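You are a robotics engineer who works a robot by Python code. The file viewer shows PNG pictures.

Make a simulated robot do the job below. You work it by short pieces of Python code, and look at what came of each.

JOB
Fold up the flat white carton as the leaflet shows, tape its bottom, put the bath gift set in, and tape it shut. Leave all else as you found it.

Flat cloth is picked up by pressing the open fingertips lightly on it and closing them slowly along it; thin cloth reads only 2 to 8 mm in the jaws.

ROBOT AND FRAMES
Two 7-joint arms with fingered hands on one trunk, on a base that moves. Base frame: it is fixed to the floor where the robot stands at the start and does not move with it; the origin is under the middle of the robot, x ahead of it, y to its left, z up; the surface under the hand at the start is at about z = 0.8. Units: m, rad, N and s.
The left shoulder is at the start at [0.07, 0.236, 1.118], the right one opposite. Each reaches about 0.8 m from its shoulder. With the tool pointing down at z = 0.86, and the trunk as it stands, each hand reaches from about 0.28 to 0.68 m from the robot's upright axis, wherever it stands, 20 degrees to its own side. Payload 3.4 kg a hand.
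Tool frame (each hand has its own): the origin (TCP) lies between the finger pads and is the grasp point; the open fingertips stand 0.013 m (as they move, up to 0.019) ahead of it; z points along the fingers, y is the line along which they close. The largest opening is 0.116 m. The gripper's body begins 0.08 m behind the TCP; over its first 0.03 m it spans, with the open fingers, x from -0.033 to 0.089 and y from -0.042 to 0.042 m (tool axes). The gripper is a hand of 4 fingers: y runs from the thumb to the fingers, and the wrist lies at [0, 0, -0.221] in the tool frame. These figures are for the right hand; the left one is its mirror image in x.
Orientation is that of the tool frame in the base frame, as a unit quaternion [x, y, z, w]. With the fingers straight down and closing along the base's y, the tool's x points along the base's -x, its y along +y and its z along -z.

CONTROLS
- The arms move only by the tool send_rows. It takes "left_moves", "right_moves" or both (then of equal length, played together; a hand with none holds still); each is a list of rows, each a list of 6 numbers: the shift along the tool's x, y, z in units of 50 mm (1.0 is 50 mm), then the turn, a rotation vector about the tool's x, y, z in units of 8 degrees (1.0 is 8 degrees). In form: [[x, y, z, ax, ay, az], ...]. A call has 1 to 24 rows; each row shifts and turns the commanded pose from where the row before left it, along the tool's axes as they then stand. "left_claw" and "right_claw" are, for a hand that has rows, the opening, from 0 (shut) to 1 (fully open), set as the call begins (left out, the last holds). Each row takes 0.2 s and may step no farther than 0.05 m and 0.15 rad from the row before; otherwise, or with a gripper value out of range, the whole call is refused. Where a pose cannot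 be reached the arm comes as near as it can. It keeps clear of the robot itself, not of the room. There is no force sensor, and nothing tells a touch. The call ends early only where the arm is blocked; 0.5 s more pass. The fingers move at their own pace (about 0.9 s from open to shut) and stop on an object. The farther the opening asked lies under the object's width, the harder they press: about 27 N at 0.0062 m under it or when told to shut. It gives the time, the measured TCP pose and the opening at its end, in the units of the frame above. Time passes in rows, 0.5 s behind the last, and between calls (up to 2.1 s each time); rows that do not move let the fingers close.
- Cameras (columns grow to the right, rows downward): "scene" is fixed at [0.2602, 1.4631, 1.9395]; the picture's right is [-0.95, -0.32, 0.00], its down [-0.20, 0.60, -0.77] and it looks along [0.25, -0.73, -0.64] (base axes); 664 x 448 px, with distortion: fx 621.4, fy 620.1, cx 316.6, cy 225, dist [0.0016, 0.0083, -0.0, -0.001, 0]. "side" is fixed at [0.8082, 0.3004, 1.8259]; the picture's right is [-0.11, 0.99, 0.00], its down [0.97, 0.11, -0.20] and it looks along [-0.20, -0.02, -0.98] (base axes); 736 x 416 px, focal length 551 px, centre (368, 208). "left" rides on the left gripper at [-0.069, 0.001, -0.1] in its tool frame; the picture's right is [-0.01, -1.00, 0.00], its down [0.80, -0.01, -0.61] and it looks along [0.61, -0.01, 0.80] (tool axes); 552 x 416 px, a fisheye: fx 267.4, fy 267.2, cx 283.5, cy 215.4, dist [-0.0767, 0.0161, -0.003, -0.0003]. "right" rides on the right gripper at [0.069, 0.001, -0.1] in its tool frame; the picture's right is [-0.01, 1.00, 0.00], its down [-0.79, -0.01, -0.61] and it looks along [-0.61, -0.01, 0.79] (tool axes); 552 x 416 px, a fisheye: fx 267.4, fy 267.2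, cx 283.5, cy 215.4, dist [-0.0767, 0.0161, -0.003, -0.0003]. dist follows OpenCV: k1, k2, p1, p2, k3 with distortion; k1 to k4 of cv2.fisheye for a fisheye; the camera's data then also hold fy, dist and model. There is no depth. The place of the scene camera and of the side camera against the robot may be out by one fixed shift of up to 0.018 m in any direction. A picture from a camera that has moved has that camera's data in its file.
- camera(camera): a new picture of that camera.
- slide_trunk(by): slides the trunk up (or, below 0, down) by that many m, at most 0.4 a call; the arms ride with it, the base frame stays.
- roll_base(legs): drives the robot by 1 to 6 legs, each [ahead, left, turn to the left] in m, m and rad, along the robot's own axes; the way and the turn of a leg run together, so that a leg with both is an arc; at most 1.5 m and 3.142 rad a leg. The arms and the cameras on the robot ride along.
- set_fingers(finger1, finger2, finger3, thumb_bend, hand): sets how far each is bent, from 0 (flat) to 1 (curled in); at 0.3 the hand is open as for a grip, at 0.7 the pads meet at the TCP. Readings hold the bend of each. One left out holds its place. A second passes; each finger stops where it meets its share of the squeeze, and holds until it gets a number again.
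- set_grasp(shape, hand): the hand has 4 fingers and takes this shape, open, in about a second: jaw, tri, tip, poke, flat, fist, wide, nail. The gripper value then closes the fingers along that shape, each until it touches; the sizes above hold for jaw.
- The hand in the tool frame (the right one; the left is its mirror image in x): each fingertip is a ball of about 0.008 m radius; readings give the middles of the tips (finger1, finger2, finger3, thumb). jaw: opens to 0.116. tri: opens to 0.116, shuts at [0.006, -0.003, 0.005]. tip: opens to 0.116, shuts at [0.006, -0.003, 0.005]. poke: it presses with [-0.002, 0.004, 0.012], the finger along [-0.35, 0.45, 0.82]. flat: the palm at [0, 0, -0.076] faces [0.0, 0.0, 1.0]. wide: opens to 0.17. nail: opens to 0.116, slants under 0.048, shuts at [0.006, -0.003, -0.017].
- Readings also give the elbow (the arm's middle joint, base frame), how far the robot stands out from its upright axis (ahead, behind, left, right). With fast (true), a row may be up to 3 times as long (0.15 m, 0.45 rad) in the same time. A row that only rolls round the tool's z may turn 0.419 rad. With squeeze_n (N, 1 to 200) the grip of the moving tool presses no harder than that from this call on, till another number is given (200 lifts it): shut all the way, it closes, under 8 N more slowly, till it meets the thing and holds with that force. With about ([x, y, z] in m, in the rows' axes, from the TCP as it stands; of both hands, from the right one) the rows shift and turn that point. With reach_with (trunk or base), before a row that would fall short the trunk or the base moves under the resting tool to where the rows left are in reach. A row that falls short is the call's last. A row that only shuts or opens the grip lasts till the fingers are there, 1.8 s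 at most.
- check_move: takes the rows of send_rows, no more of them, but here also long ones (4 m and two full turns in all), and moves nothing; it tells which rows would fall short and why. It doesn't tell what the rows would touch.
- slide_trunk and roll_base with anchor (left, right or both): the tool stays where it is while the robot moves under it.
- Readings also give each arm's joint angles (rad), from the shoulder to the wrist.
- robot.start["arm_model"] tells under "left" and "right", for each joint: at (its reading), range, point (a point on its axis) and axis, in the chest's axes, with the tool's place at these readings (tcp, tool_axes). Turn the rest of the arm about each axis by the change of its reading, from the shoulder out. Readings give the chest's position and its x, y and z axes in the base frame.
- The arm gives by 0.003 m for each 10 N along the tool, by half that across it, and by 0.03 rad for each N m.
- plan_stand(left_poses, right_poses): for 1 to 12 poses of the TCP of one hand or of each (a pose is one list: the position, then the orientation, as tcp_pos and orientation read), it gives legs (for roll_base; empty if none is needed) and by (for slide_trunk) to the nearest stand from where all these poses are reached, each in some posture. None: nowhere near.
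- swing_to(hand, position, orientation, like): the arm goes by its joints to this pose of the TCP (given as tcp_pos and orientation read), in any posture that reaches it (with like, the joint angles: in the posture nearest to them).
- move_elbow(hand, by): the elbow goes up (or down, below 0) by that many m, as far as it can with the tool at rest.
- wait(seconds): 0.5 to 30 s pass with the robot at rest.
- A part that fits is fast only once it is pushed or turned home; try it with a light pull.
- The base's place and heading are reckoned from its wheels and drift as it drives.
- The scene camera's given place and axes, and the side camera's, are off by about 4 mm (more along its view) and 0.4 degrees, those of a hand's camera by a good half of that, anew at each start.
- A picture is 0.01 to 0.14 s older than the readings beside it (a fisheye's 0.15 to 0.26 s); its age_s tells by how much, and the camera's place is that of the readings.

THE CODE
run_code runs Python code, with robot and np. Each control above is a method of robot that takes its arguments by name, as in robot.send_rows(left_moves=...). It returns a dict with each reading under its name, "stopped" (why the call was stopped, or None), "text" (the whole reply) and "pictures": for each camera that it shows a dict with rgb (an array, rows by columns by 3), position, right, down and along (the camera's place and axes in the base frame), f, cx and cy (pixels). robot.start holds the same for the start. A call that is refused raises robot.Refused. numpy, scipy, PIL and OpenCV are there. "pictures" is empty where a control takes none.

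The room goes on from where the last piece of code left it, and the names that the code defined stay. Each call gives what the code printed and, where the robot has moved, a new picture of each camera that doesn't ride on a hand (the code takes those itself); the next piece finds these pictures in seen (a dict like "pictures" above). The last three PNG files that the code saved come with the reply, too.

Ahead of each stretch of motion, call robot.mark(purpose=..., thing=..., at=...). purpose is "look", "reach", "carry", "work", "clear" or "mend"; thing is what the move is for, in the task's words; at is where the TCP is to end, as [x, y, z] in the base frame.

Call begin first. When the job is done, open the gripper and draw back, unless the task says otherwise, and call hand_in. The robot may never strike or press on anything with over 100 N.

Request:
begin()

```text
The code runs in /workdir/runs/start0.
time_s: 0.0
left_tcp_pos: [0.498, 0.3081, 1.0491]
left_orientation: [0.0, 1.0, 0.0, 0.0]
left_finger_gap: 0.1156
left_shape: jaw
left_bend: [0.3, 0.3, 0.3, 0.3]
left_fingertips: [[-0.0186, 0.0665, 0.0051], [0.019, 0.0664, 0.0048], [0.0189, -0.0659, 0.0047], [-0.019, -0.0655, 0.0041]]
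left_joint angles: [1.646, 0.93, -1.19, 1.52, -1.546, 2.011, -0.967]
left_elbow: [0.2549, 0.4384, 1.1459]
right_tcp_pos: [0.5213, -0.1884, 1.0242]
right_orientation: [0.0, 1.0, 0.0, 0.0]
right_finger_gap: 0.1156
right_shape: jaw
right_bend: [0.3, 0.3, 0.3, 0.3]
right_fingertips: [[0.019, 0.0648, 0.0047], [-0.0182, 0.0659, 0.0047], [-0.0184, -0.0661, 0.0053], [0.0185, -0.0658, 0.0045]]
right_joint angles: [1.52, 0.609, -1.091, 1.463, -1.67, 2.012, 2.391]
right_elbow: [0.3091, -0.3704, 1.1213]
trunk travel left (down, up): [-0.625, 0.315]
robot x, y, heading: [0.0031, 0.0006, 0.003]
stands out: [0.595, 0.263, 0.511, 0.448]
chest position: [0.0033, 0.0006, 1.1182]
chest axes: [[1.0, 0.0, -0.0032], [0.0, 1.0, -0.0004], [0.0032, 0.0004, 1.0]]
at 0 s; pictures: scene, side
```

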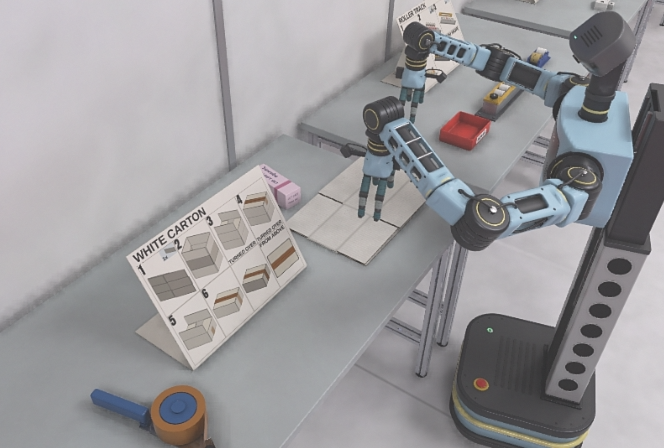

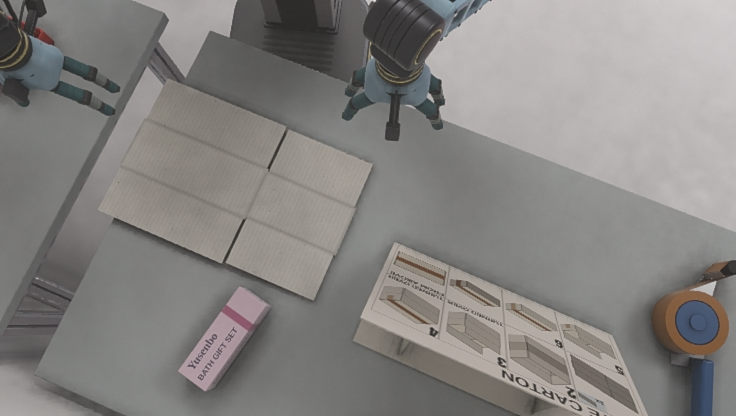

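```python
import numpy as np, cv2, os
from PIL import Image
print(os.getcwd())
print(robot.start.keys())
for k,v in robot.start.items():
    if k not in ('pictures','text'): print(k, v)
P=robot.start['pictures']
for k,p in P.items():
    print(k,{a:b for a,b in p.items() if a!='rgb'})
def save(p,name,box=None,s=3):
    im=Image.fromarray(np.asarray(p['rgb']).astype(np.uint8))
    if box: im=im.crop(box)
    im=im.resize((int(im.width*s),int(im.height*s)),Image.LANCZOS); im.save(name)
save(P['scene'],'a.png',(110,150,320,380),5)
L=robot.camera(camera='left'); R=robot.camera(camera='right')
print(L.keys())
save(L['pictures']['left'],'l.png',None,2);save(R['pictures']['right'],'r.png',None,2)
print({a:b for a,b in L['pictures']['left'].items() if a!='rgb'})
```

```text
/workdir/runs/start0
dict_keys(['stopped', 'text', 'time_s', 'left_tcp_pos', 'left_orientation', 'left_finger_gap', 'left_shape', 'left_bend', 'left_fingertips', 'left_joint angles', 'left_elbow', 'right_tcp_pos', 'right_orientation', 'right_finger_gap', 'right_shape', 'right_bend', 'right_fingertips', 'right_joint angles', 'right_elbow', 'trunk travel left (down, up)', 'robot x, y, heading', 'stands out', 'chest position', 'chest axes', 'pictures', 'arm_model'])
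stopped None
time_s 0.0
left_tcp_pos [0.498, 0.3081, 1.0491]
left_orientation [0.0, 1.0, 0.0, 0.0]
left_finger_gap 0.1156
left_shape jaw
left_bend [0.3, 0.3, 0.3, 0.3]
left_fingertips [[-0.0186, 0.0665, 0.0051], [0.019, 0.0664, 0.0048], [0.0189, -0.0659, 0.0047], [-0.019, -0.0655, 0.0041]]
left_joint angles [1.646, 0.93, -1.19, 1.52, -1.546, 2.011, -0.967]
left_elbow [0.2549, 0.4384, 1.1459]
right_tcp_pos [0.5213, -0.1884, 1.0242]
right_orientation [0.0, 1.0, 0.0, 0.0]
right_finger_gap 0.1156
right_shape jaw
right_bend [0.3, 0.3, 0.3, 0.3]
right_fingertips [[0.019, 0.0648, 0.0047], [-0.0182, 0.0659, 0.0047], [-0.0184, -0.0661, 0.0053], [0.0185, -0.0658, 0.0045]]
right_joint angles [1.52, 0.609, -1.091, 1.463, -1.67, 2.012, 2.391]
right_elbow [0.3091, -0.3704, 1.1213]
trunk travel left (down, up) [-0.625, 0.315]
robot x, y, heading [0.0031, 0.0006, 0.003]
stands out [0.595, 0.263, 0.511, 0.448]
chest position [0.0033, 0.0006, 1.1182]
chest axes [[1.0, 0.0, -0.0032], [0.0, 1.0, -0.0004], [0.0032, 0.0004, 1.0]]
arm_model {'left': {'at': [1.64585, 0.92956, -1.18997, 1.51966, -1.54689, 2.01149, -0.96674], 'range': [[-1.15192, 2.96706], [-0.40143, 2.56563], [-2.56563, 2.56563], [0.03491, 2.51327], [-2.86234, 2.86234], [-2.00713, 2.00713], [-3.00197, 3.00197]], 'point': [[0.0665, 0.1687, 0.0004], [0.0665, 0.2356, 0.0004], [0.1154, 0.3014, 0.0043], [0.25, 0.4388, 0.0256], [0.3381, 0.4127, 0.0681], [0.4913, 0.3066, 0.1569], [0.4916, 0.3067, 0.1019]], 'axis': [[0.0, -1.0, -0.0004], [-0.0781, -0.0004, 0.9969], [-0.5964, -0.8013, -0.0471], [0.3695, -0.222, -0.9023], [-0.7421, 0.5139, -0.4304], [0.5679, 0.8231, 0.0035], [-0.0054, -0.0005, 1.0]], 'slides': [False, False, False, False, False, False, False], 'tcp': [0.4925, 0.3068, -0.0645], 'tool_axes': [[-1.0, -0.0002, -0.0054], [-0.0002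, 1.0, 0.0005], [0.0054, 0.0005, -1.0]]}, 'right': {'at': [1.51983, 0.60982, -1.09118, 1.46311, -1.67063, 2.01167, 2.3911], 'range': [[-1.15192, 2.96706], [-0.40143, 2.56563], [-2.56563, 2.56563], [0.03491, 2.51327], [-2.86234, 2.86234], [-2.00713, 2.00713], [-3.00197, 3.00197]], 'point': [[0.0665, -0.1697, 0.0002], [0.0665, -0.2366, 0.0002], [0.1336, -0.2836, -0.003], [0.3056, -0.3724, 0.0019], [0.387, -0.3267, 0.0412], [0.5138, -0.1902, 0.13], [0.5141, -0.1902, 0.075]], 'axis': [[0.0, -1.0, -0.0004], [-0.0478, 0.0004, -0.9989], [0.8188, -0.5727, -0.0395], [-0.2215, -0.3786, 0.8986], [0.6145, 0.6613, 0.4301], [-0.7313, 0.682, -0.0037], [0.0053, 0.0002, -1.0]], 'slides': [False, False, False, False, False, False, False], 'tcp': [0.515, -0.1902, -0.0914], 'tool_axes': [[-1.0, -0.0001, -0.0053], [-0.0001, 1.0, 0.0002], [0.0053, 0.0002, -1.0]]}}
scene {'position': array([0.2602, 1.4631, 1.9395]), 'right': array([-0.9472, -0.3206,  0.    ]), 'down': array([-0.2046,  0.6045, -0.7698]), 'along': array([ 0.2468, -0.7292, -0.6382]), 'f': 621.4, 'cx': 316.6, 'cy': 225.0, 'fy': 620.1, 'dist': array([ 0.0016,  0.0083, -0.    , -0.001 ,  0.    ]), 'model': 'radial', 'age_s': 0.112}
right {'position': array([ 0.4532, -0.1889,  1.1225]), 'right': array([ 9.1e-03,  1.0e+00, -5.0e-04]), 'down': array([ 0.7958, -0.0068,  0.6056]), 'along': array([ 0.6055, -0.006 , -0.7958]), 'f': 267.4, 'cx': 283.5, 'cy': 215.4, 'fy': 267.2, 'dist': array([-0.0767,  0.0161, -0.003 , -0.0003]), 'model': 'fisheye', 'age_s': 0.174}
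left {'position': array([0.5674, 0.3083, 1.1493]), 'right': array([ 9.e-03, -1.e+00,  6.e-04]), 'down': array([-0.7937, -0.0068,  0.6083]), 'along': array([-0.6083, -0.006 , -0.7937]), 'f': 267.4, 'cx': 283.5, 'cy': 215.4, 'fy': 267.2, 'dist': array([-0.0767,  0.0161, -0.003 , -0.0003]), 'model': 'fisheye', 'age_s': 0.209}
side {'position': array([0.8082, 0.3004, 1.8259]), 'right': array([-0.1101,  0.9939,  0.    ]), 'down': array([ 0.9735,  0.1078, -0.2017]), 'along': array([-0.2004, -0.0222, -0.9795]), 'f': 551.1, 'cx': 368.0, 'cy': 208.0, 'age_s': 0.113}
dict_keys(['stopped', 'text', 'taken', 'pictures'])
{'position': array([0.5674, 0.3083, 1.1493]), 'right': array([ 9.e-03, -1.e+00,  6.e-04]), 'down': array([-0.7937, -0.0068,  0.6083]), 'along': array([-0.6083, -0.006 , -0.7937]), 'f': 267.4, 'cx': 283.5, 'cy': 215.4, 'fy': 267.2, 'dist': array([-0.0767,  0.0161, -0.003 , -0.0003]), 'model': 'fisheye', 'age_s': 0.209}
at 0 s; pictures: a.png, l.png, r.png
```

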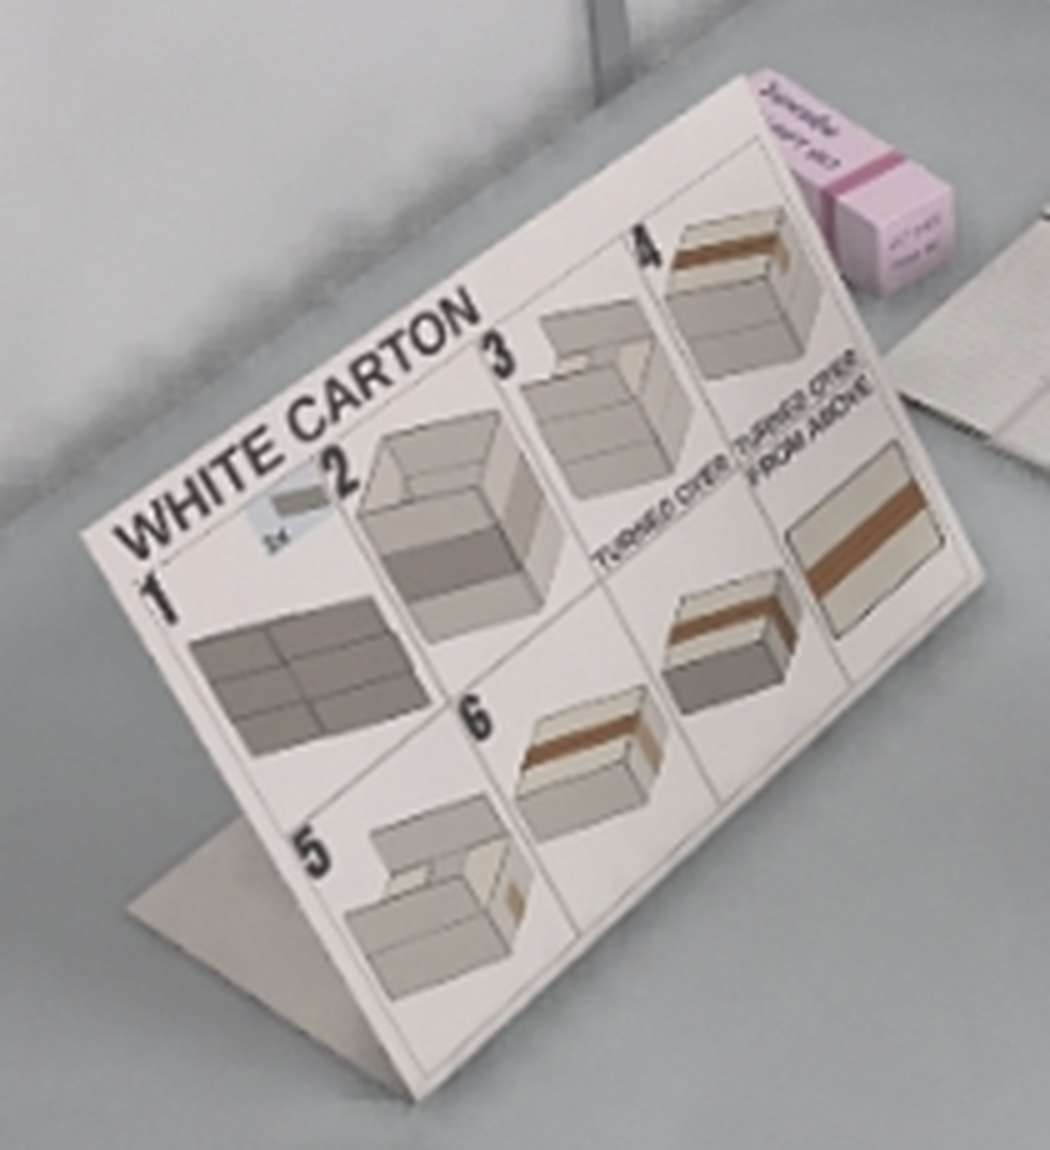

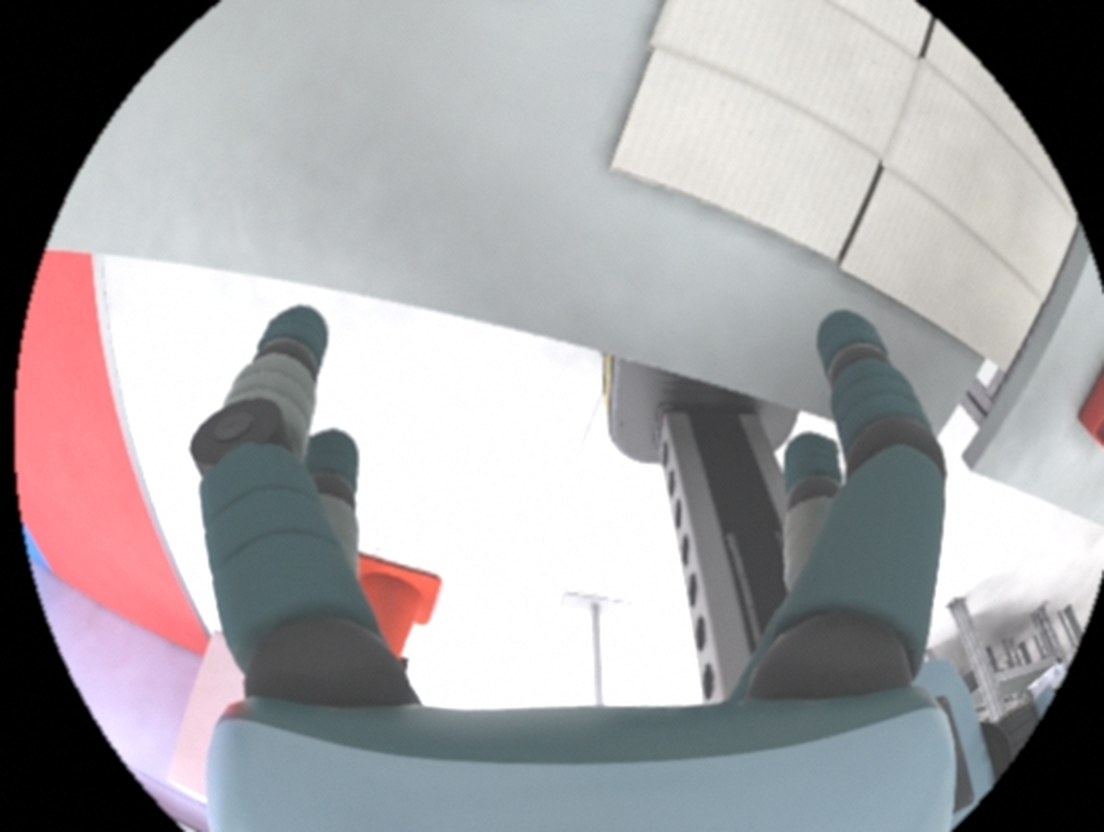

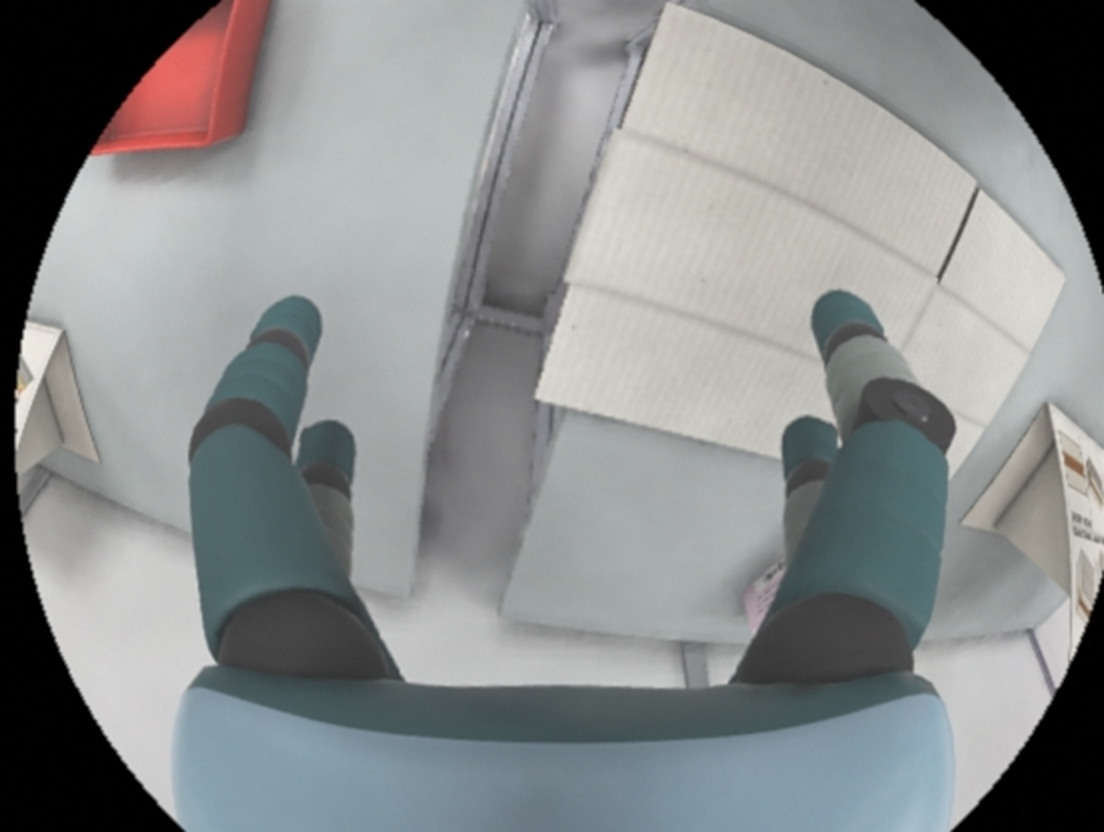

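```python
def avg(cam,n=6):
    ps=[robot.camera(camera=cam)['pictures'][cam] for _ in range(n)]
    p=dict(ps[-1]); p['rgb']=np.mean([np.asarray(q['rgb'],float) for q in ps],0); return p
S0=avg('scene',10); D0=avg('side',10)
save(S0,'a.png',(70,350,250,448),6)
save(D0,'b.png',(620,230,736,416),6)
save(D0,'c.png',(80,60,400,416),3.5)
```

```text
at 0 s; pictures: a.png, b.png, c.png
```

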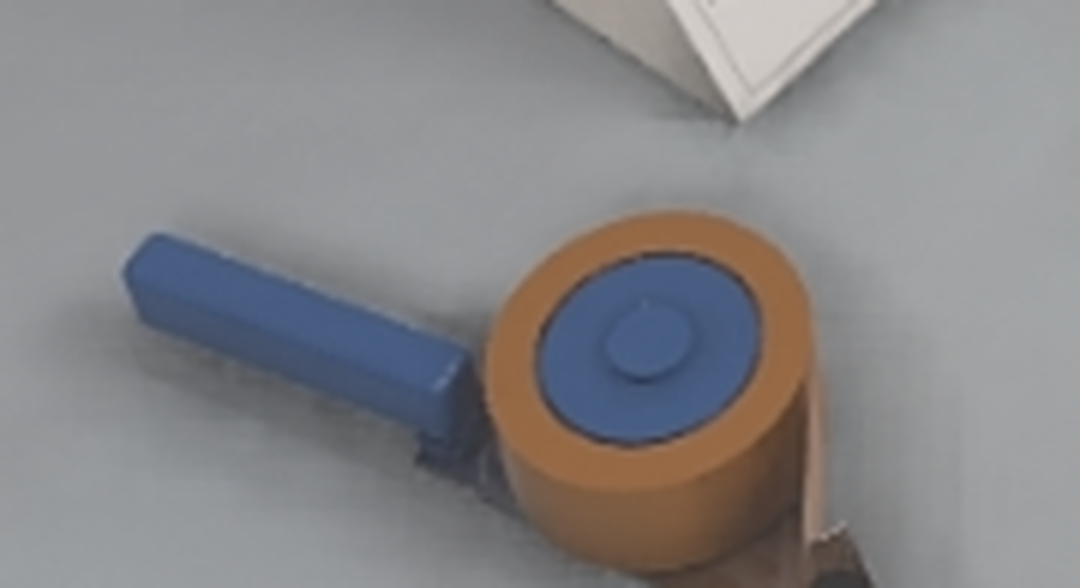

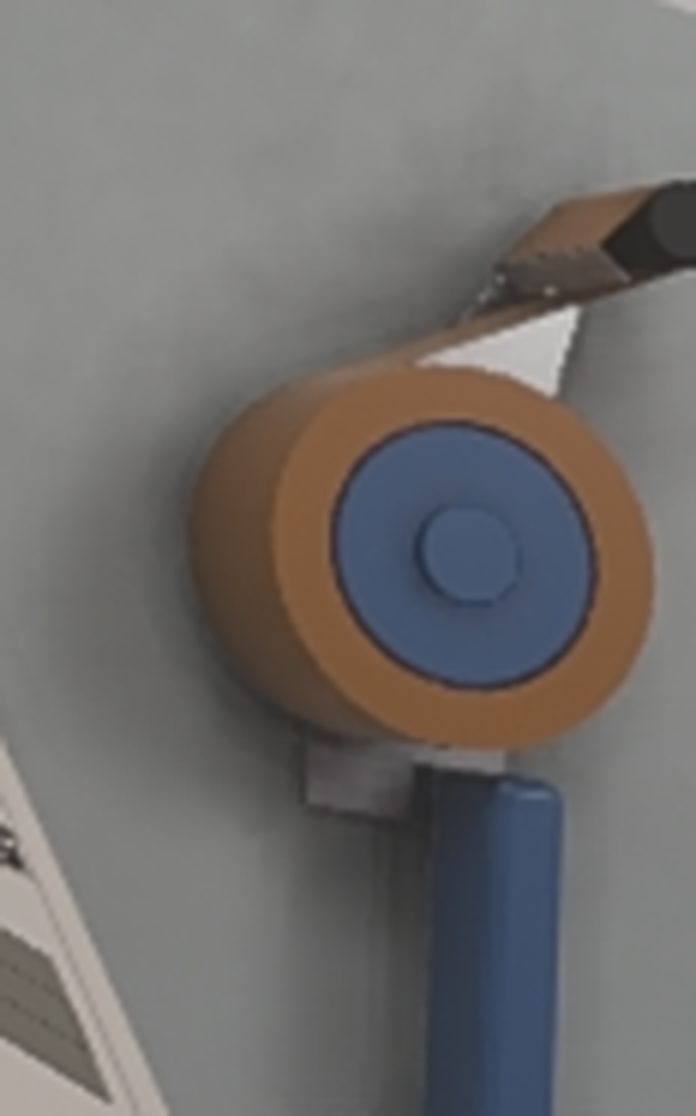

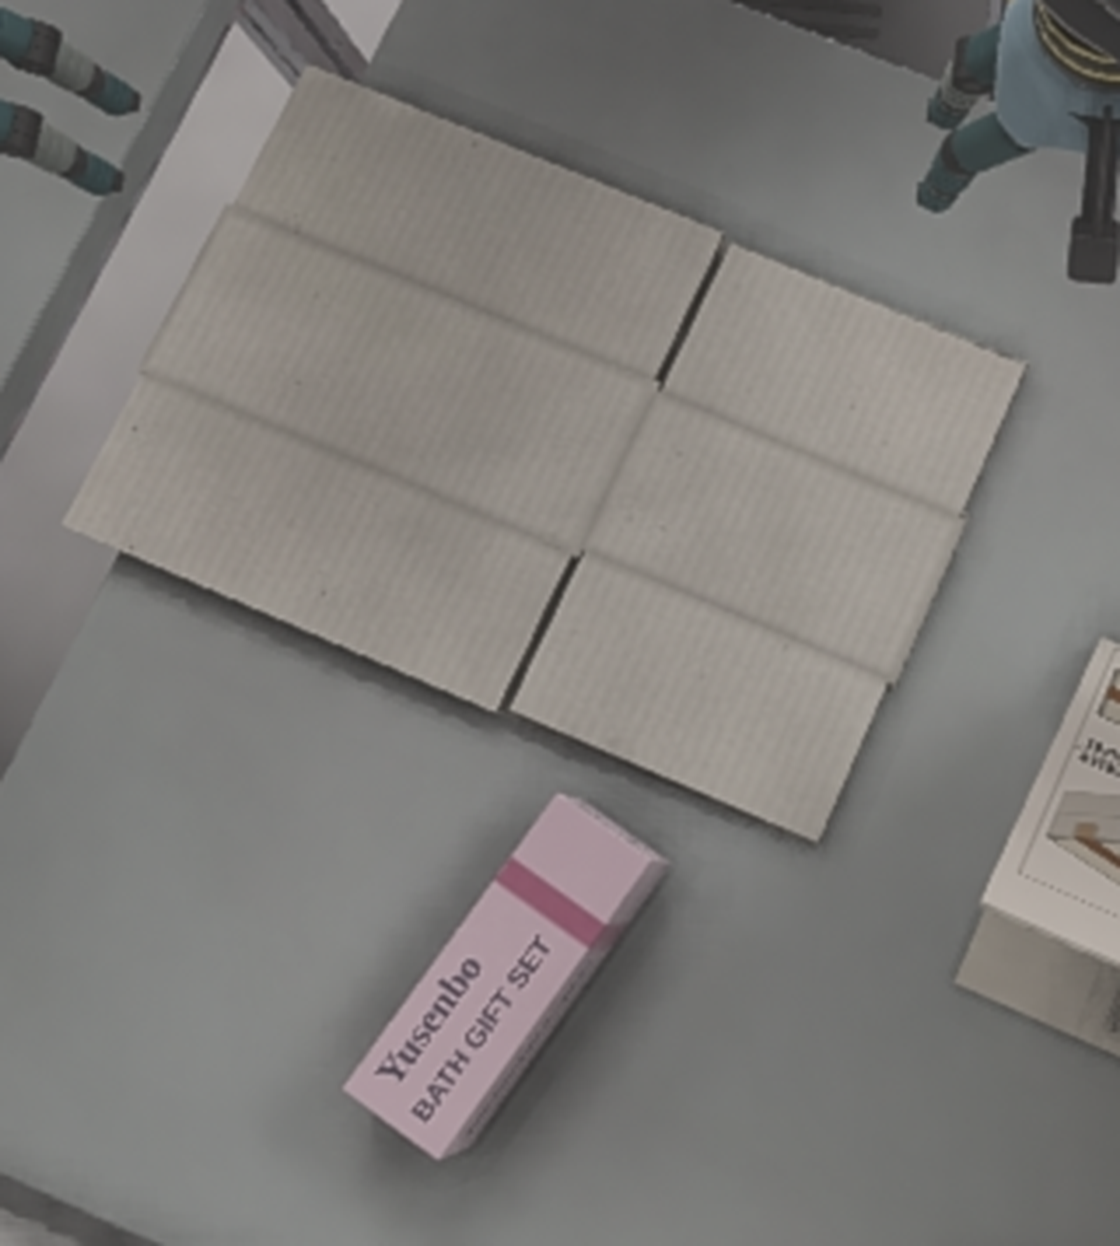

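```python
from scipy.spatial.transform import Rotation as Rot, Slerp
np.set_printoptions(precision=4,suppress=True,linewidth=160)
def Kof(p): return np.array([[p['f'],0,p['cx']],[0,p.get('fy',p['f']),p['cy']],[0,0,1.]])
def Rc(p):
    M=np.array([p['right'],p['down'],p['along']],float).T
    u,s,vt=np.linalg.svd(M); return u@vt
def ray(p,uv):
    uv=np.array(uv,float).reshape(-1,1,2)
    if p.get('model')=='fisheye':
        x=(uv[0,0,0]-p['cx'])/p['f']; y=(uv[0,0,1]-p['cy'])/p['fy']; td=np.hypot(x,y); k=p['dist']; t=td
        for _ in range(30):
            f=t*(1+k[0]*t**2+k[1]*t**4+k[2]*t**6+k[3]*t**8)-td
            t-=f/(1+3*k[0]*t**2+5*k[1]*t**4+7*k[2]*t**6+9*k[3]*t**8)
        d=np.array([np.sin(t)*x/max(td,1e-9),np.sin(t)*y/max(td,1e-9),np.cos(t)])
    else:
        n=cv2.undistortPoints(uv,Kof(p),np.array(p.get('dist',np.zeros(5)),float))[0,0]; d=np.array([n[0],n[1],1])
    d=Rc(p)@d; return np.array(p['position'],float),d/np.linalg.norm(d)
def proj(p,X):
    X=np.array(X,float).reshape(-1,3); c=(X-p['position'])@Rc(p)
    if p.get('model')=='fisheye':
        r=np.hypot(c[:,0],c[:,1]); t=np.arctan2(r,c[:,2]); k=p['dist']; td=t*(1+k[0]*t**2+k[1]*t**4+k[2]*t**6+k[3]*t**8)
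        return np.c_[p['cx']+p['f']*td*c[:,0]/np.maximum(r,1e-9),p['cy']+p['fy']*td*c[:,1]/np.maximum(r,1e-9)]
    return cv2.projectPoints(c,np.zeros(3),np.zeros(3),Kof(p),np.array(p.get('dist',np.zeros(5)),float))[0].reshape(-1,2)
def onz(p,uv,z):
    o,d=ray(p,uv); return o+d*(z-o[2])/d[2]
def tri(*obs):
    A=np.zeros((3,3));b=np.zeros(3);rs=[]
    for p,uv in obs:
        o,d=ray(p,uv);M=np.eye(3)-np.outer(d,d);A+=M;b+=M@o;rs.append((o,M))
    X=np.linalg.solve(A,b); return X,np.array([np.linalg.norm(M@(X-o)) for o,M in rs])
def un(uv,box,s): return ((uv[0]+.5)/s+box[0]-.5,(uv[1]+.5)/s+box[1]-.5)
L0=avg('left',4);R0=avg('right',4)
c=lambda u,v:un((u,v),(80,60),3.5)
h=lambda u,v:un((u,v),(0,0),2)
print('near-left',tri((D0,c(1026,362)),(L0,h(611,167)),(R0,h(1064,277))))
print('near-right',tri((D0,c(303,66)),(L0,h(1004,372)),(R0,h(667,3))))
print('far-right',tri((D0,c(63,523)),(R0,h(536,399))))
print('near slot',tri((D0,c(726,238)),(L0,h(840,263)),(R0,h(978,188))))
print('near cross',tri((D0,c(660,385)),(L0,h(881,165)),(R0,h(940,281))))
for n,uv in dict(nl=(1026,362),nr=(303,66),fr=(63,523),fl=(820,842),ns=(726,238),nc=(660,385),fc=(578,555),fs=(505,711),r1=(228,206),r2=(141,372),l1=(965,516),l2=(892,686)).items(): print(n,onz(D0,c(*uv),0.806))
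save(S0,'a.png',(250,120,460,290),5)
save(D0,'b.png',(340,230,660,416),4)
```

```text
near-left (array([0.5141, 0.2783, 0.8077]), array([0.003 , 0.003 , 0.0003]))
near-right (array([ 0.3895, -0.1374,  0.8167]), array([0.0071, 0.0045, 0.0037]))
far-right (array([ 0.658 , -0.2167,  0.8216]), array([0.0052, 0.0052]))
near slot (array([0.465 , 0.108 , 0.8172]), array([0.0039, 0.0033, 0.0011]))
near cross (array([0.5484, 0.085 , 0.8162]), array([0.0038, 0.003 , 0.0017]))
nl [0.5109 0.2767 0.806 ]
nr [ 0.3827 -0.1498  0.806 ]
fr [ 0.6578 -0.23    0.806 ]
fl [0.7813 0.198  0.806 ]
ns [0.458 0.103 0.806]
nc [0.5459 0.0789 0.806 ]
fc [0.6445 0.0489 0.806 ]
fs [0.7318 0.0235 0.806 ]
r1 [ 0.47   -0.1761  0.806 ]
r2 [ 0.57   -0.2051  0.806 ]
l1 [0.6003 0.2533 0.806 ]
l2 [0.6961 0.2254 0.806 ]
at 0 s; pictures: a.png, b.png
```

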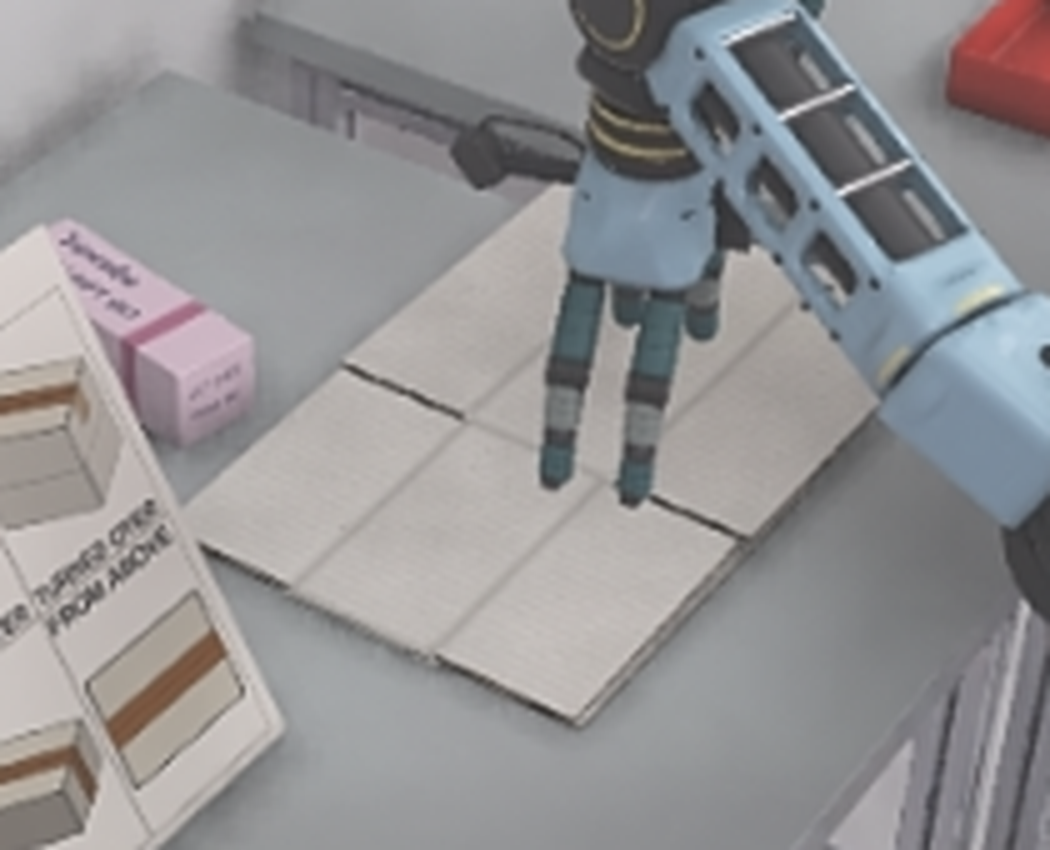

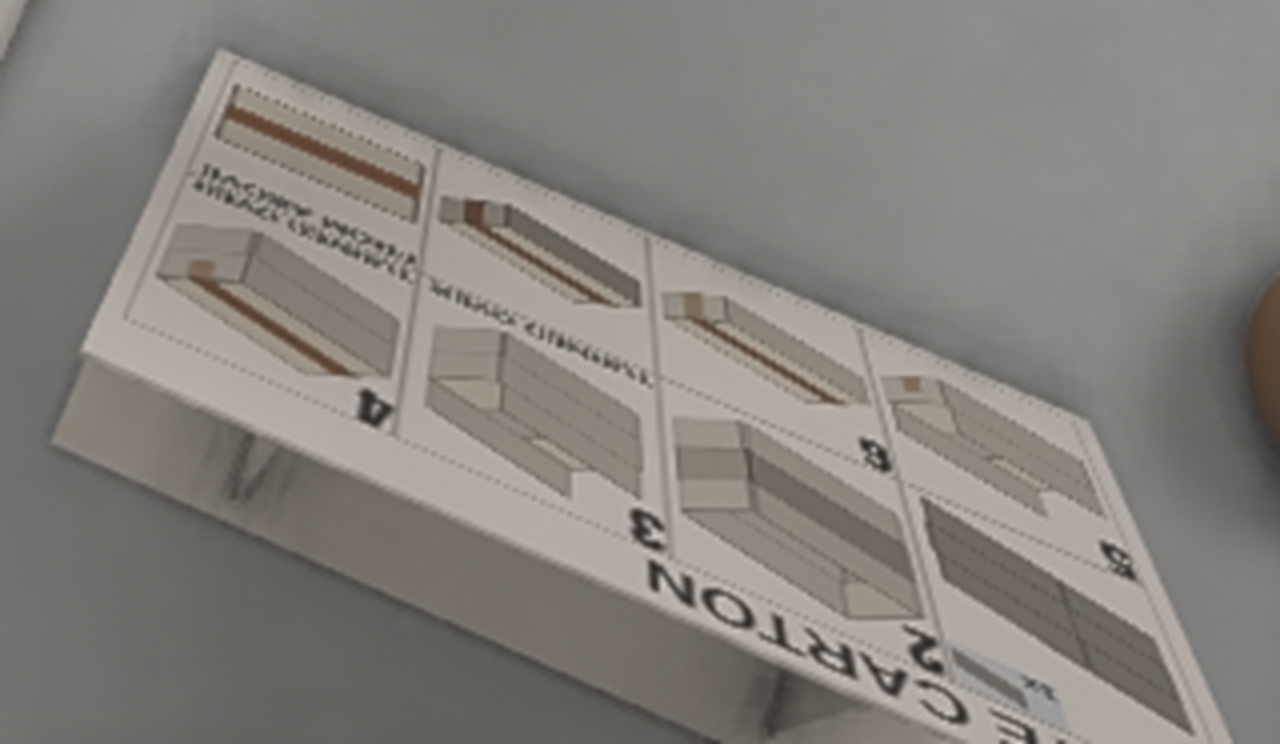

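```python
from PIL import ImageDraw
def crop(p,box,s,pts=None,lines=None,gain=None,step=10):
    a=np.asarray(p['rgb'],float)[box[1]:box[3],box[0]:box[2]]
    if gain:
        lo,hi=np.percentile(a,[0.5,99.7]); a=(a-lo)/(hi-lo)*255
    a=cv2.resize(a,None,fx=s,fy=s,interpolation=cv2.INTER_CUBIC)
    im=Image.fromarray(np.clip(a,0,255).astype(np.uint8)); d=ImageDraw.Draw(im)
    T=lambda u,v:((u-box[0]+.5)*s-.5,(v-box[1]+.5)*s-.5)
    if step:
        for u in range((box[0]//step+1)*step,box[2],step):
            x=T(u,0)[0]; d.line([x,0,x,6],fill=(255,255,0)); d.text((x-8,7),str(u),fill=(255,255,0))
        for v in range((box[1]//step+1)*step,box[3],step):
            y=T(0,v)[1]; d.line([0,y,6,y],fill=(255,255,0)); d.text((8,y-5),str(v),fill=(255,255,0))
    if pts is not None:
        for u,v in proj(p,pts):
            x,y=T(u,v); d.ellipse([x-3,y-3,x+3,y+3],outline=(255,0,0))
    if lines is not None:
        for a_,b_ in lines:
            q=proj(p,np.linspace(a_,b_,12)); d.line([T(*w) for w in q],fill=(255,0,0))
    return im
def hcat(ims,name):
    W=sum(i.width for i in ims);H=max(i.height for i in ims);o=Image.new('RGB',(W,H));x=0
    for i in ims:o.paste(i,(x,0));x+=i.width
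    o.save(name)
def tips(r,h):
    return np.array(r[h+'_tcp_pos'])+Rot.from_quat(r[h+'_orientation']).apply(np.array(r[h+'_fingertips']))
st=robot.start
tp=np.r_[tips(st,'left'),tips(st,'right')]
print(tp); print(proj(D0,tp)); print(proj(S0,tp))
hcat([crop(D0,(330,60,460,140),6,tp),crop(D0,(70,60,140,130),6,tp)],'a.png')
hcat([crop(S0,(340,160,410,230),8,tp),crop(S0,(385,70,440,130),8,tp)],'b.png')
crop(S0,(280,170,430,275),8,gain=1).save('c.png')
```

```text
[[ 0.5166  0.3746  1.044 ]
 [ 0.479   0.3745  1.0443]
 [ 0.4791  0.2422  1.0444]
 [ 0.517   0.2426  1.045 ]
 [ 0.5023 -0.1236  1.0195]
 [ 0.5395 -0.1225  1.0195]
 [ 0.5397 -0.2545  1.0189]
 [ 0.5028 -0.2542  1.0197]]
[[438.9128 128.818 ]
 [440.9764 105.1544]
 [353.6949  96.1131]
 [351.0298 119.6104]
 [119.689   92.1568]
 [115.5725 114.6126]
 [ 32.1722 106.038 ]
 [ 37.5261  83.8008]]
[[362.7432 215.8443]
 [378.6499 219.0178]
 [392.0423 186.6423]
 [376.9337 183.6154]
 [412.7811 121.731 ]
 [400.1418 119.8291]
 [409.6108  99.3752]
 [421.4897 101.0505]]
at 0 s; pictures: a.png, b.png, c.png
```

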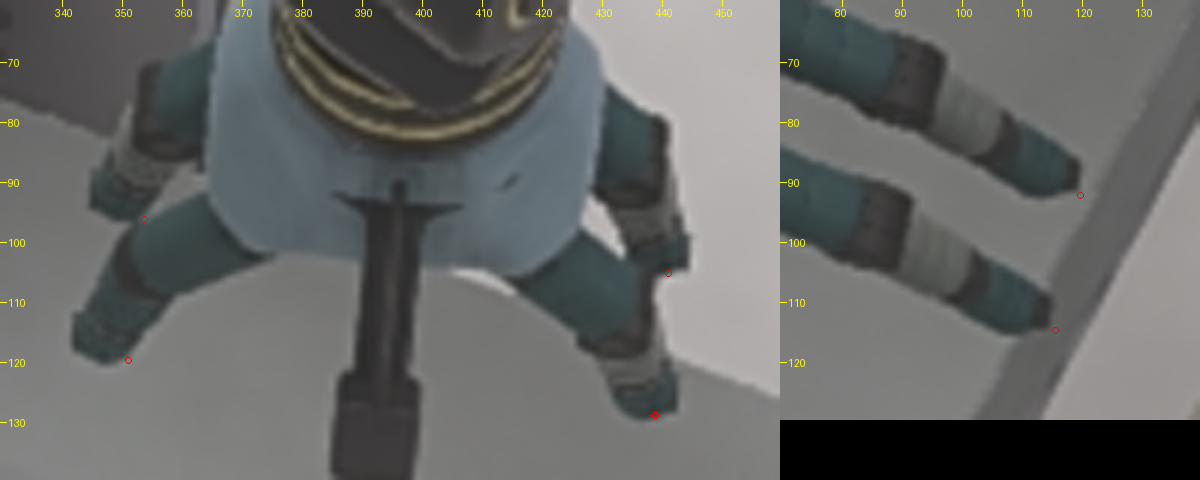

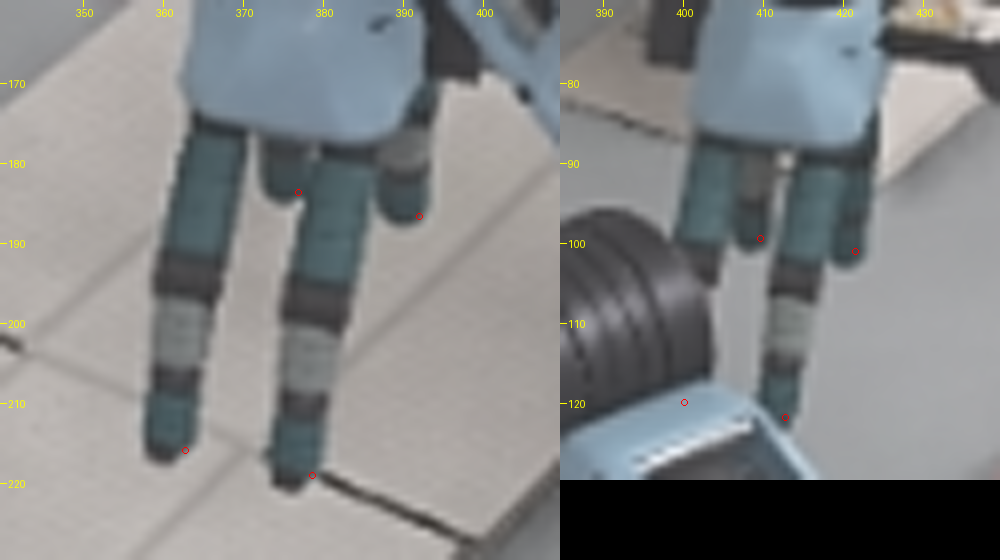

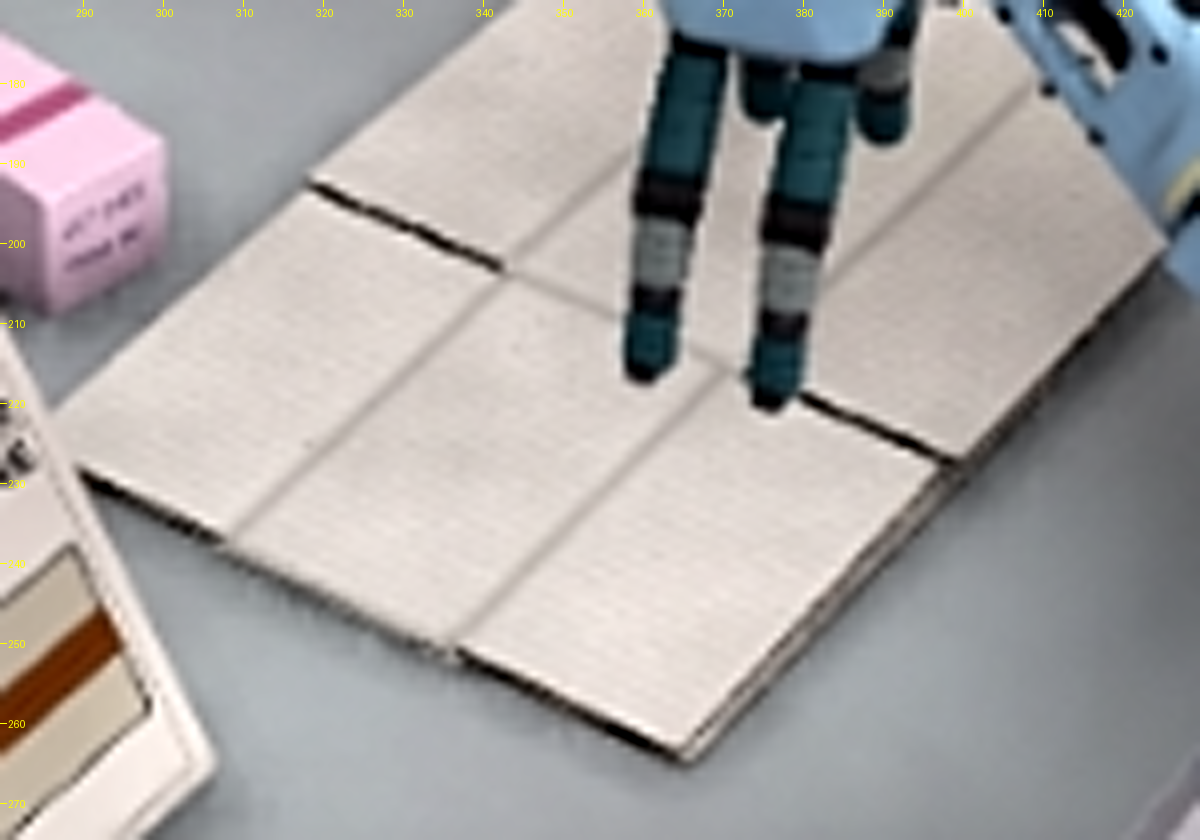

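```python
def mosaic(items,name,r=12,s=10,cols=5,gain=1):
    ims=[]
    for p,uv,lab in items:
        u,v=int(round(uv[0])),int(round(uv[1])); H,W=np.asarray(p['rgb']).shape[:2]
        u=min(max(u,r),W-r);v=min(max(v,r),H-r)
        im=crop(p,(u-r,v-r,u+r,v+r),s,gain=gain,step=5); d=ImageDraw.Draw(im)
        x,y=(uv[0]-(u-r)+.5)*s-.5,(uv[1]-(v-r)+.5)*s-.5
        d.ellipse([x-3,y-3,x+3,y+3],outline=(255,0,0)); d.text((60,2*r*s-12),f'{lab} {uv[0]:.1f},{uv[1]:.1f}',fill=(255,0,255)); ims.append(im)
    w=2*r*s+4; o=Image.new('RGB',(w*cols,w*((len(ims)+cols-1)//cols)))
    for i,im in enumerate(ims): o.paste(im,((i%cols)*w,(i//cols)*w))
    o.save(name)
OB={'D':dict(nl=c(1026,362),nr=c(303,66),fr=c(63,523),fl=c(820,842),ns=c(726,238),nc=c(660,385),fc=c(578,555),fs=c(505,711),r1=c(228,206),r2=c(141,372),l1=c(965,516),l2=c(892,686)),
'L':dict(nl=h(611,167),nr=h(1004,372),ns=h(840,263),nc=h(881,165),fc=h(922,57),l1=h(650,45)),
'R':dict(nl=h(1064,277),nr=h(667,3),fr=h(536,399),ns=h(978,188),nc=h(940,281),r1=h(615,128),r2=h(566,283),l1=h(1033,352)),
'S':dict(nl=(365,263.5),ns=(398,227.2),fc=(342.6,203.1),fs=(318,192.2),l1=(336.5,250.5),l2=(307.5,237))}
CAM=dict(D=D0,L=L0,R=R0,S=S0)
mosaic([(CAM[k],uv,k+n) for k in 'DS' for n,uv in OB[k].items()],'a.png')
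mosaic([(CAM[k],uv,k+n) for k in 'LR' for n,uv in OB[k].items()],'b.png')
hcat([crop(L0,(90,140,220,330),4,tp),crop(L0,(370,140,490,330),4,tp)],'c.png')
```

```text
at 0 s; pictures: a.png, b.png, c.png
```

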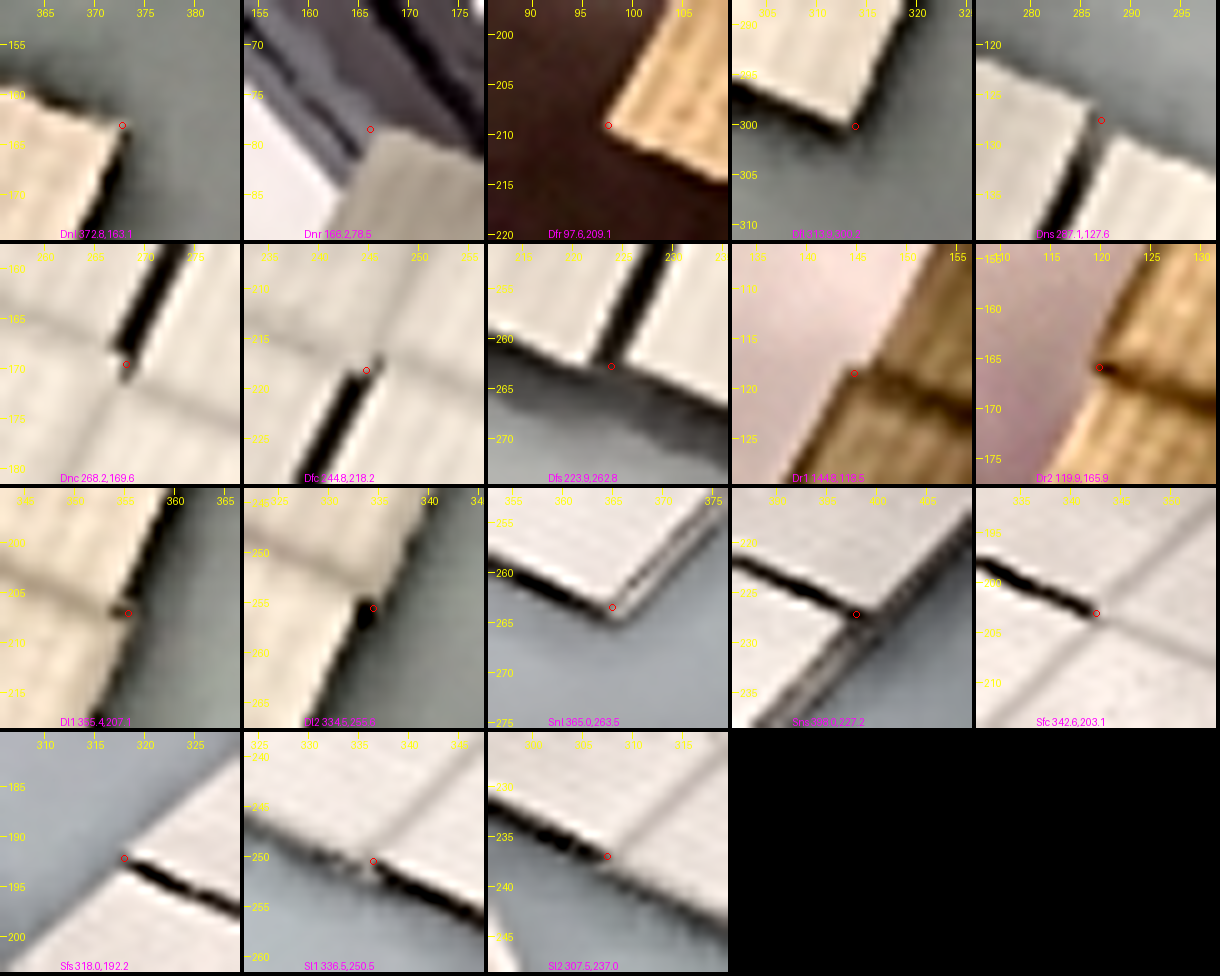

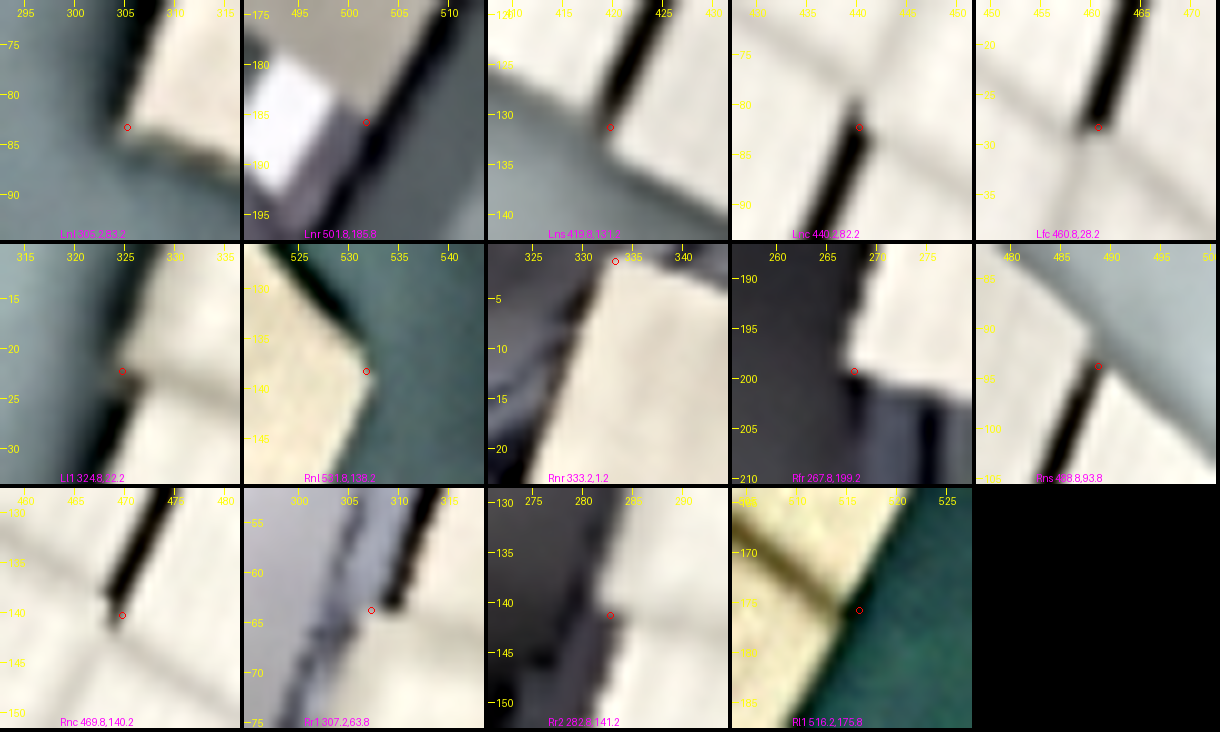

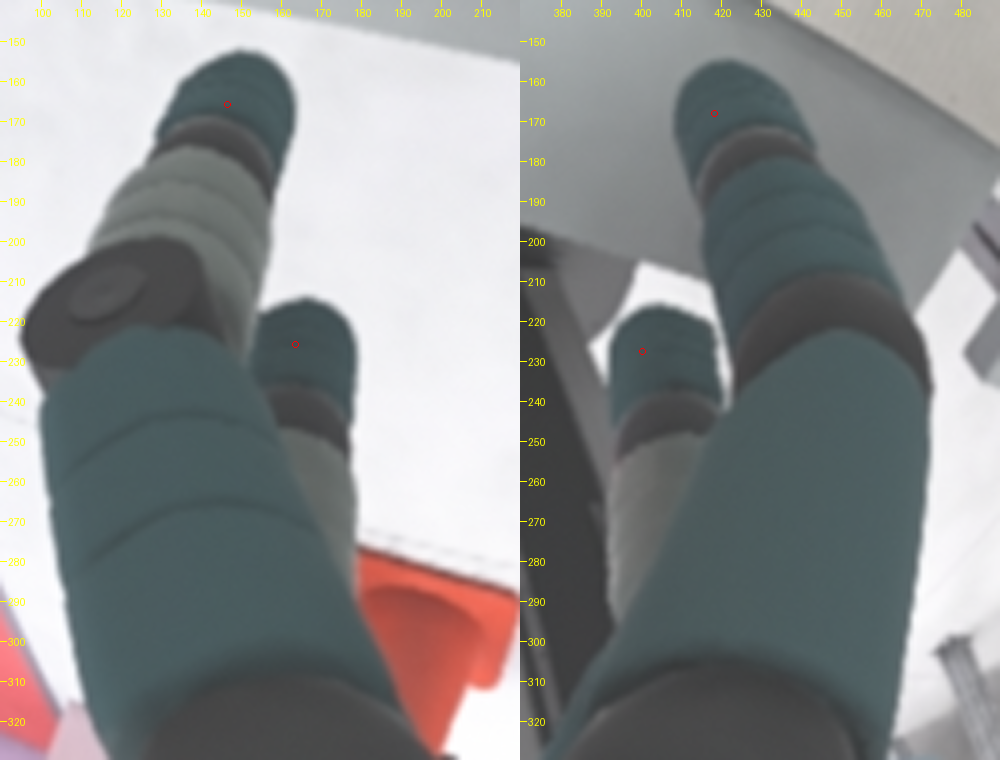

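```python
from scipy.optimize import least_squares
OB['R']['nc']=(468.8,140.5); OB['D']['nr']=(166.8,77.8); OB['D']['fr']=(97.2,209.4)
for k in OB:
    for n in ('l1','l2','r1','r2'):
        pass
OB['R'].pop('l1',None)
TIP={'D':{0:(437.5,125),1:(439.3,101),2:(349.5,92),3:(346.8,115.5),4:(114,88.5),5:(110,111)},'S':{0:(360.7,213.5),1:(376.6,216.7),2:(390,184),3:(375,181.5),4:(411.7,120),6:(408.5,98.3),7:(420.5,100)}}
names=list(OB['D'])
def adj(p,dx,dr):
    q=dict(p); M=Rot.from_rotvec(dr).as_matrix()@Rc(p); q['position']=np.array(p['position'])+dx; q['right'],q['down'],q['along']=M.T; return q
def cams(x):
    return dict(D=adj(D0,x[0:3]+x[3:6],x[6:9]),S=adj(S0,x[0:3]+x[9:12],x[12:15]),L=adj(L0,x[15:18],x[18:21]),R=adj(R0,x[21:24],x[24:27]))
def res(x):
    C=cams(x); r=[]
    for k in OB:
        for n,uv in OB[k].items():
            i=names.index(n); r+=list((proj(C[k],x[27+3*i:30+3*i])[0]-uv)/0.6)
    for k in TIP:
        for i,uv in TIP[k].items(): r+=list((proj(C[k],tp[i])[0]-uv)/1.0)
    sg=np.r_[[.01]*3,[.003]*3,[.005]*3,[.003]*3,[.005]*3,[.0015]*3,[.003]*3,[.0015]*3,[.003]*3]
    r+=list(x[:27]/sg); r+=list((x[29::3]-0.81)/0.05)
    return np.array(r)
x0=np.r_[np.zeros(27),np.concatenate([onz(D0,OB['D'][n],0.81) for n in names])]
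so=least_squares(res,x0); x=so.x; print(so.cost); print(x[:27].reshape(-1,3))
PT={n:x[27+3*i:30+3*i] for i,n in enumerate(names)}
for n in names: print(n,PT[n])
CAL={'side':(x[0:3]+x[3:6],x[6:9]),'scene':(x[0:3]+x[9:12],x[12:15])}
C=cams(x); D1,S1,L1,R1=C['D'],C['S'],C['L'],C['R']
print('table corner FR',onz(D1,(211,31),0.8),'back R',onz(D1,(35,375),0.8),'front L',onz(D1,(735,232),0.8))
print('nbr',onz(D1,(167,11),0.8),onz(D1,(0,318),0.8))
crop(D0,(0,0,260,416),3,gain=1,step=20).save('a.png')
crop(D0,(680,245,736,330),14,gain=1,step=5).save('b.png')
crop(S0,(150,380,240,448),12,gain=1,step=5).save('c.png')
```

```text
12.284735384381989
[[-0.0022  0.0024 -0.0096]
 [ 0.0008  0.0002 -0.0011]
 [ 0.0018 -0.0033 -0.0023]
 [-0.001   0.      0.0002]
 [-0.0041  0.0041  0.0016]
 [ 0.0006  0.001  -0.0006]
 [ 0.0014 -0.0005  0.001 ]
 [ 0.0002 -0.0014  0.0005]
 [-0.0011 -0.0007 -0.0013]]
nl [0.5166 0.2815 0.8043]
nr [ 0.3902 -0.1347  0.8118]
fr [ 0.6617 -0.2154  0.8127]
fl [0.7835 0.2039 0.81  ]
ns [0.467  0.1115 0.8129]
nc [0.5508 0.0876 0.8117]
fc [0.6491 0.0581 0.8126]
fs [0.7344 0.033  0.8133]
r1 [ 0.4753 -0.1639  0.808 ]
r2 [ 0.5752 -0.1927  0.8103]
l1 [0.6047 0.2592 0.8064]
l2 [0.6987 0.2306 0.805 ]
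table corner FR [ 0.276  -0.0705  0.8   ] back R [ 0.966  -0.2711  0.8   ] front L [0.574  0.9675 0.8   ]
nbr [ 0.242  -0.1663  0.8   ] [ 0.8758 -0.3563  0.8   ]
at 0 s; pictures: a.png, b.png, c.png
```

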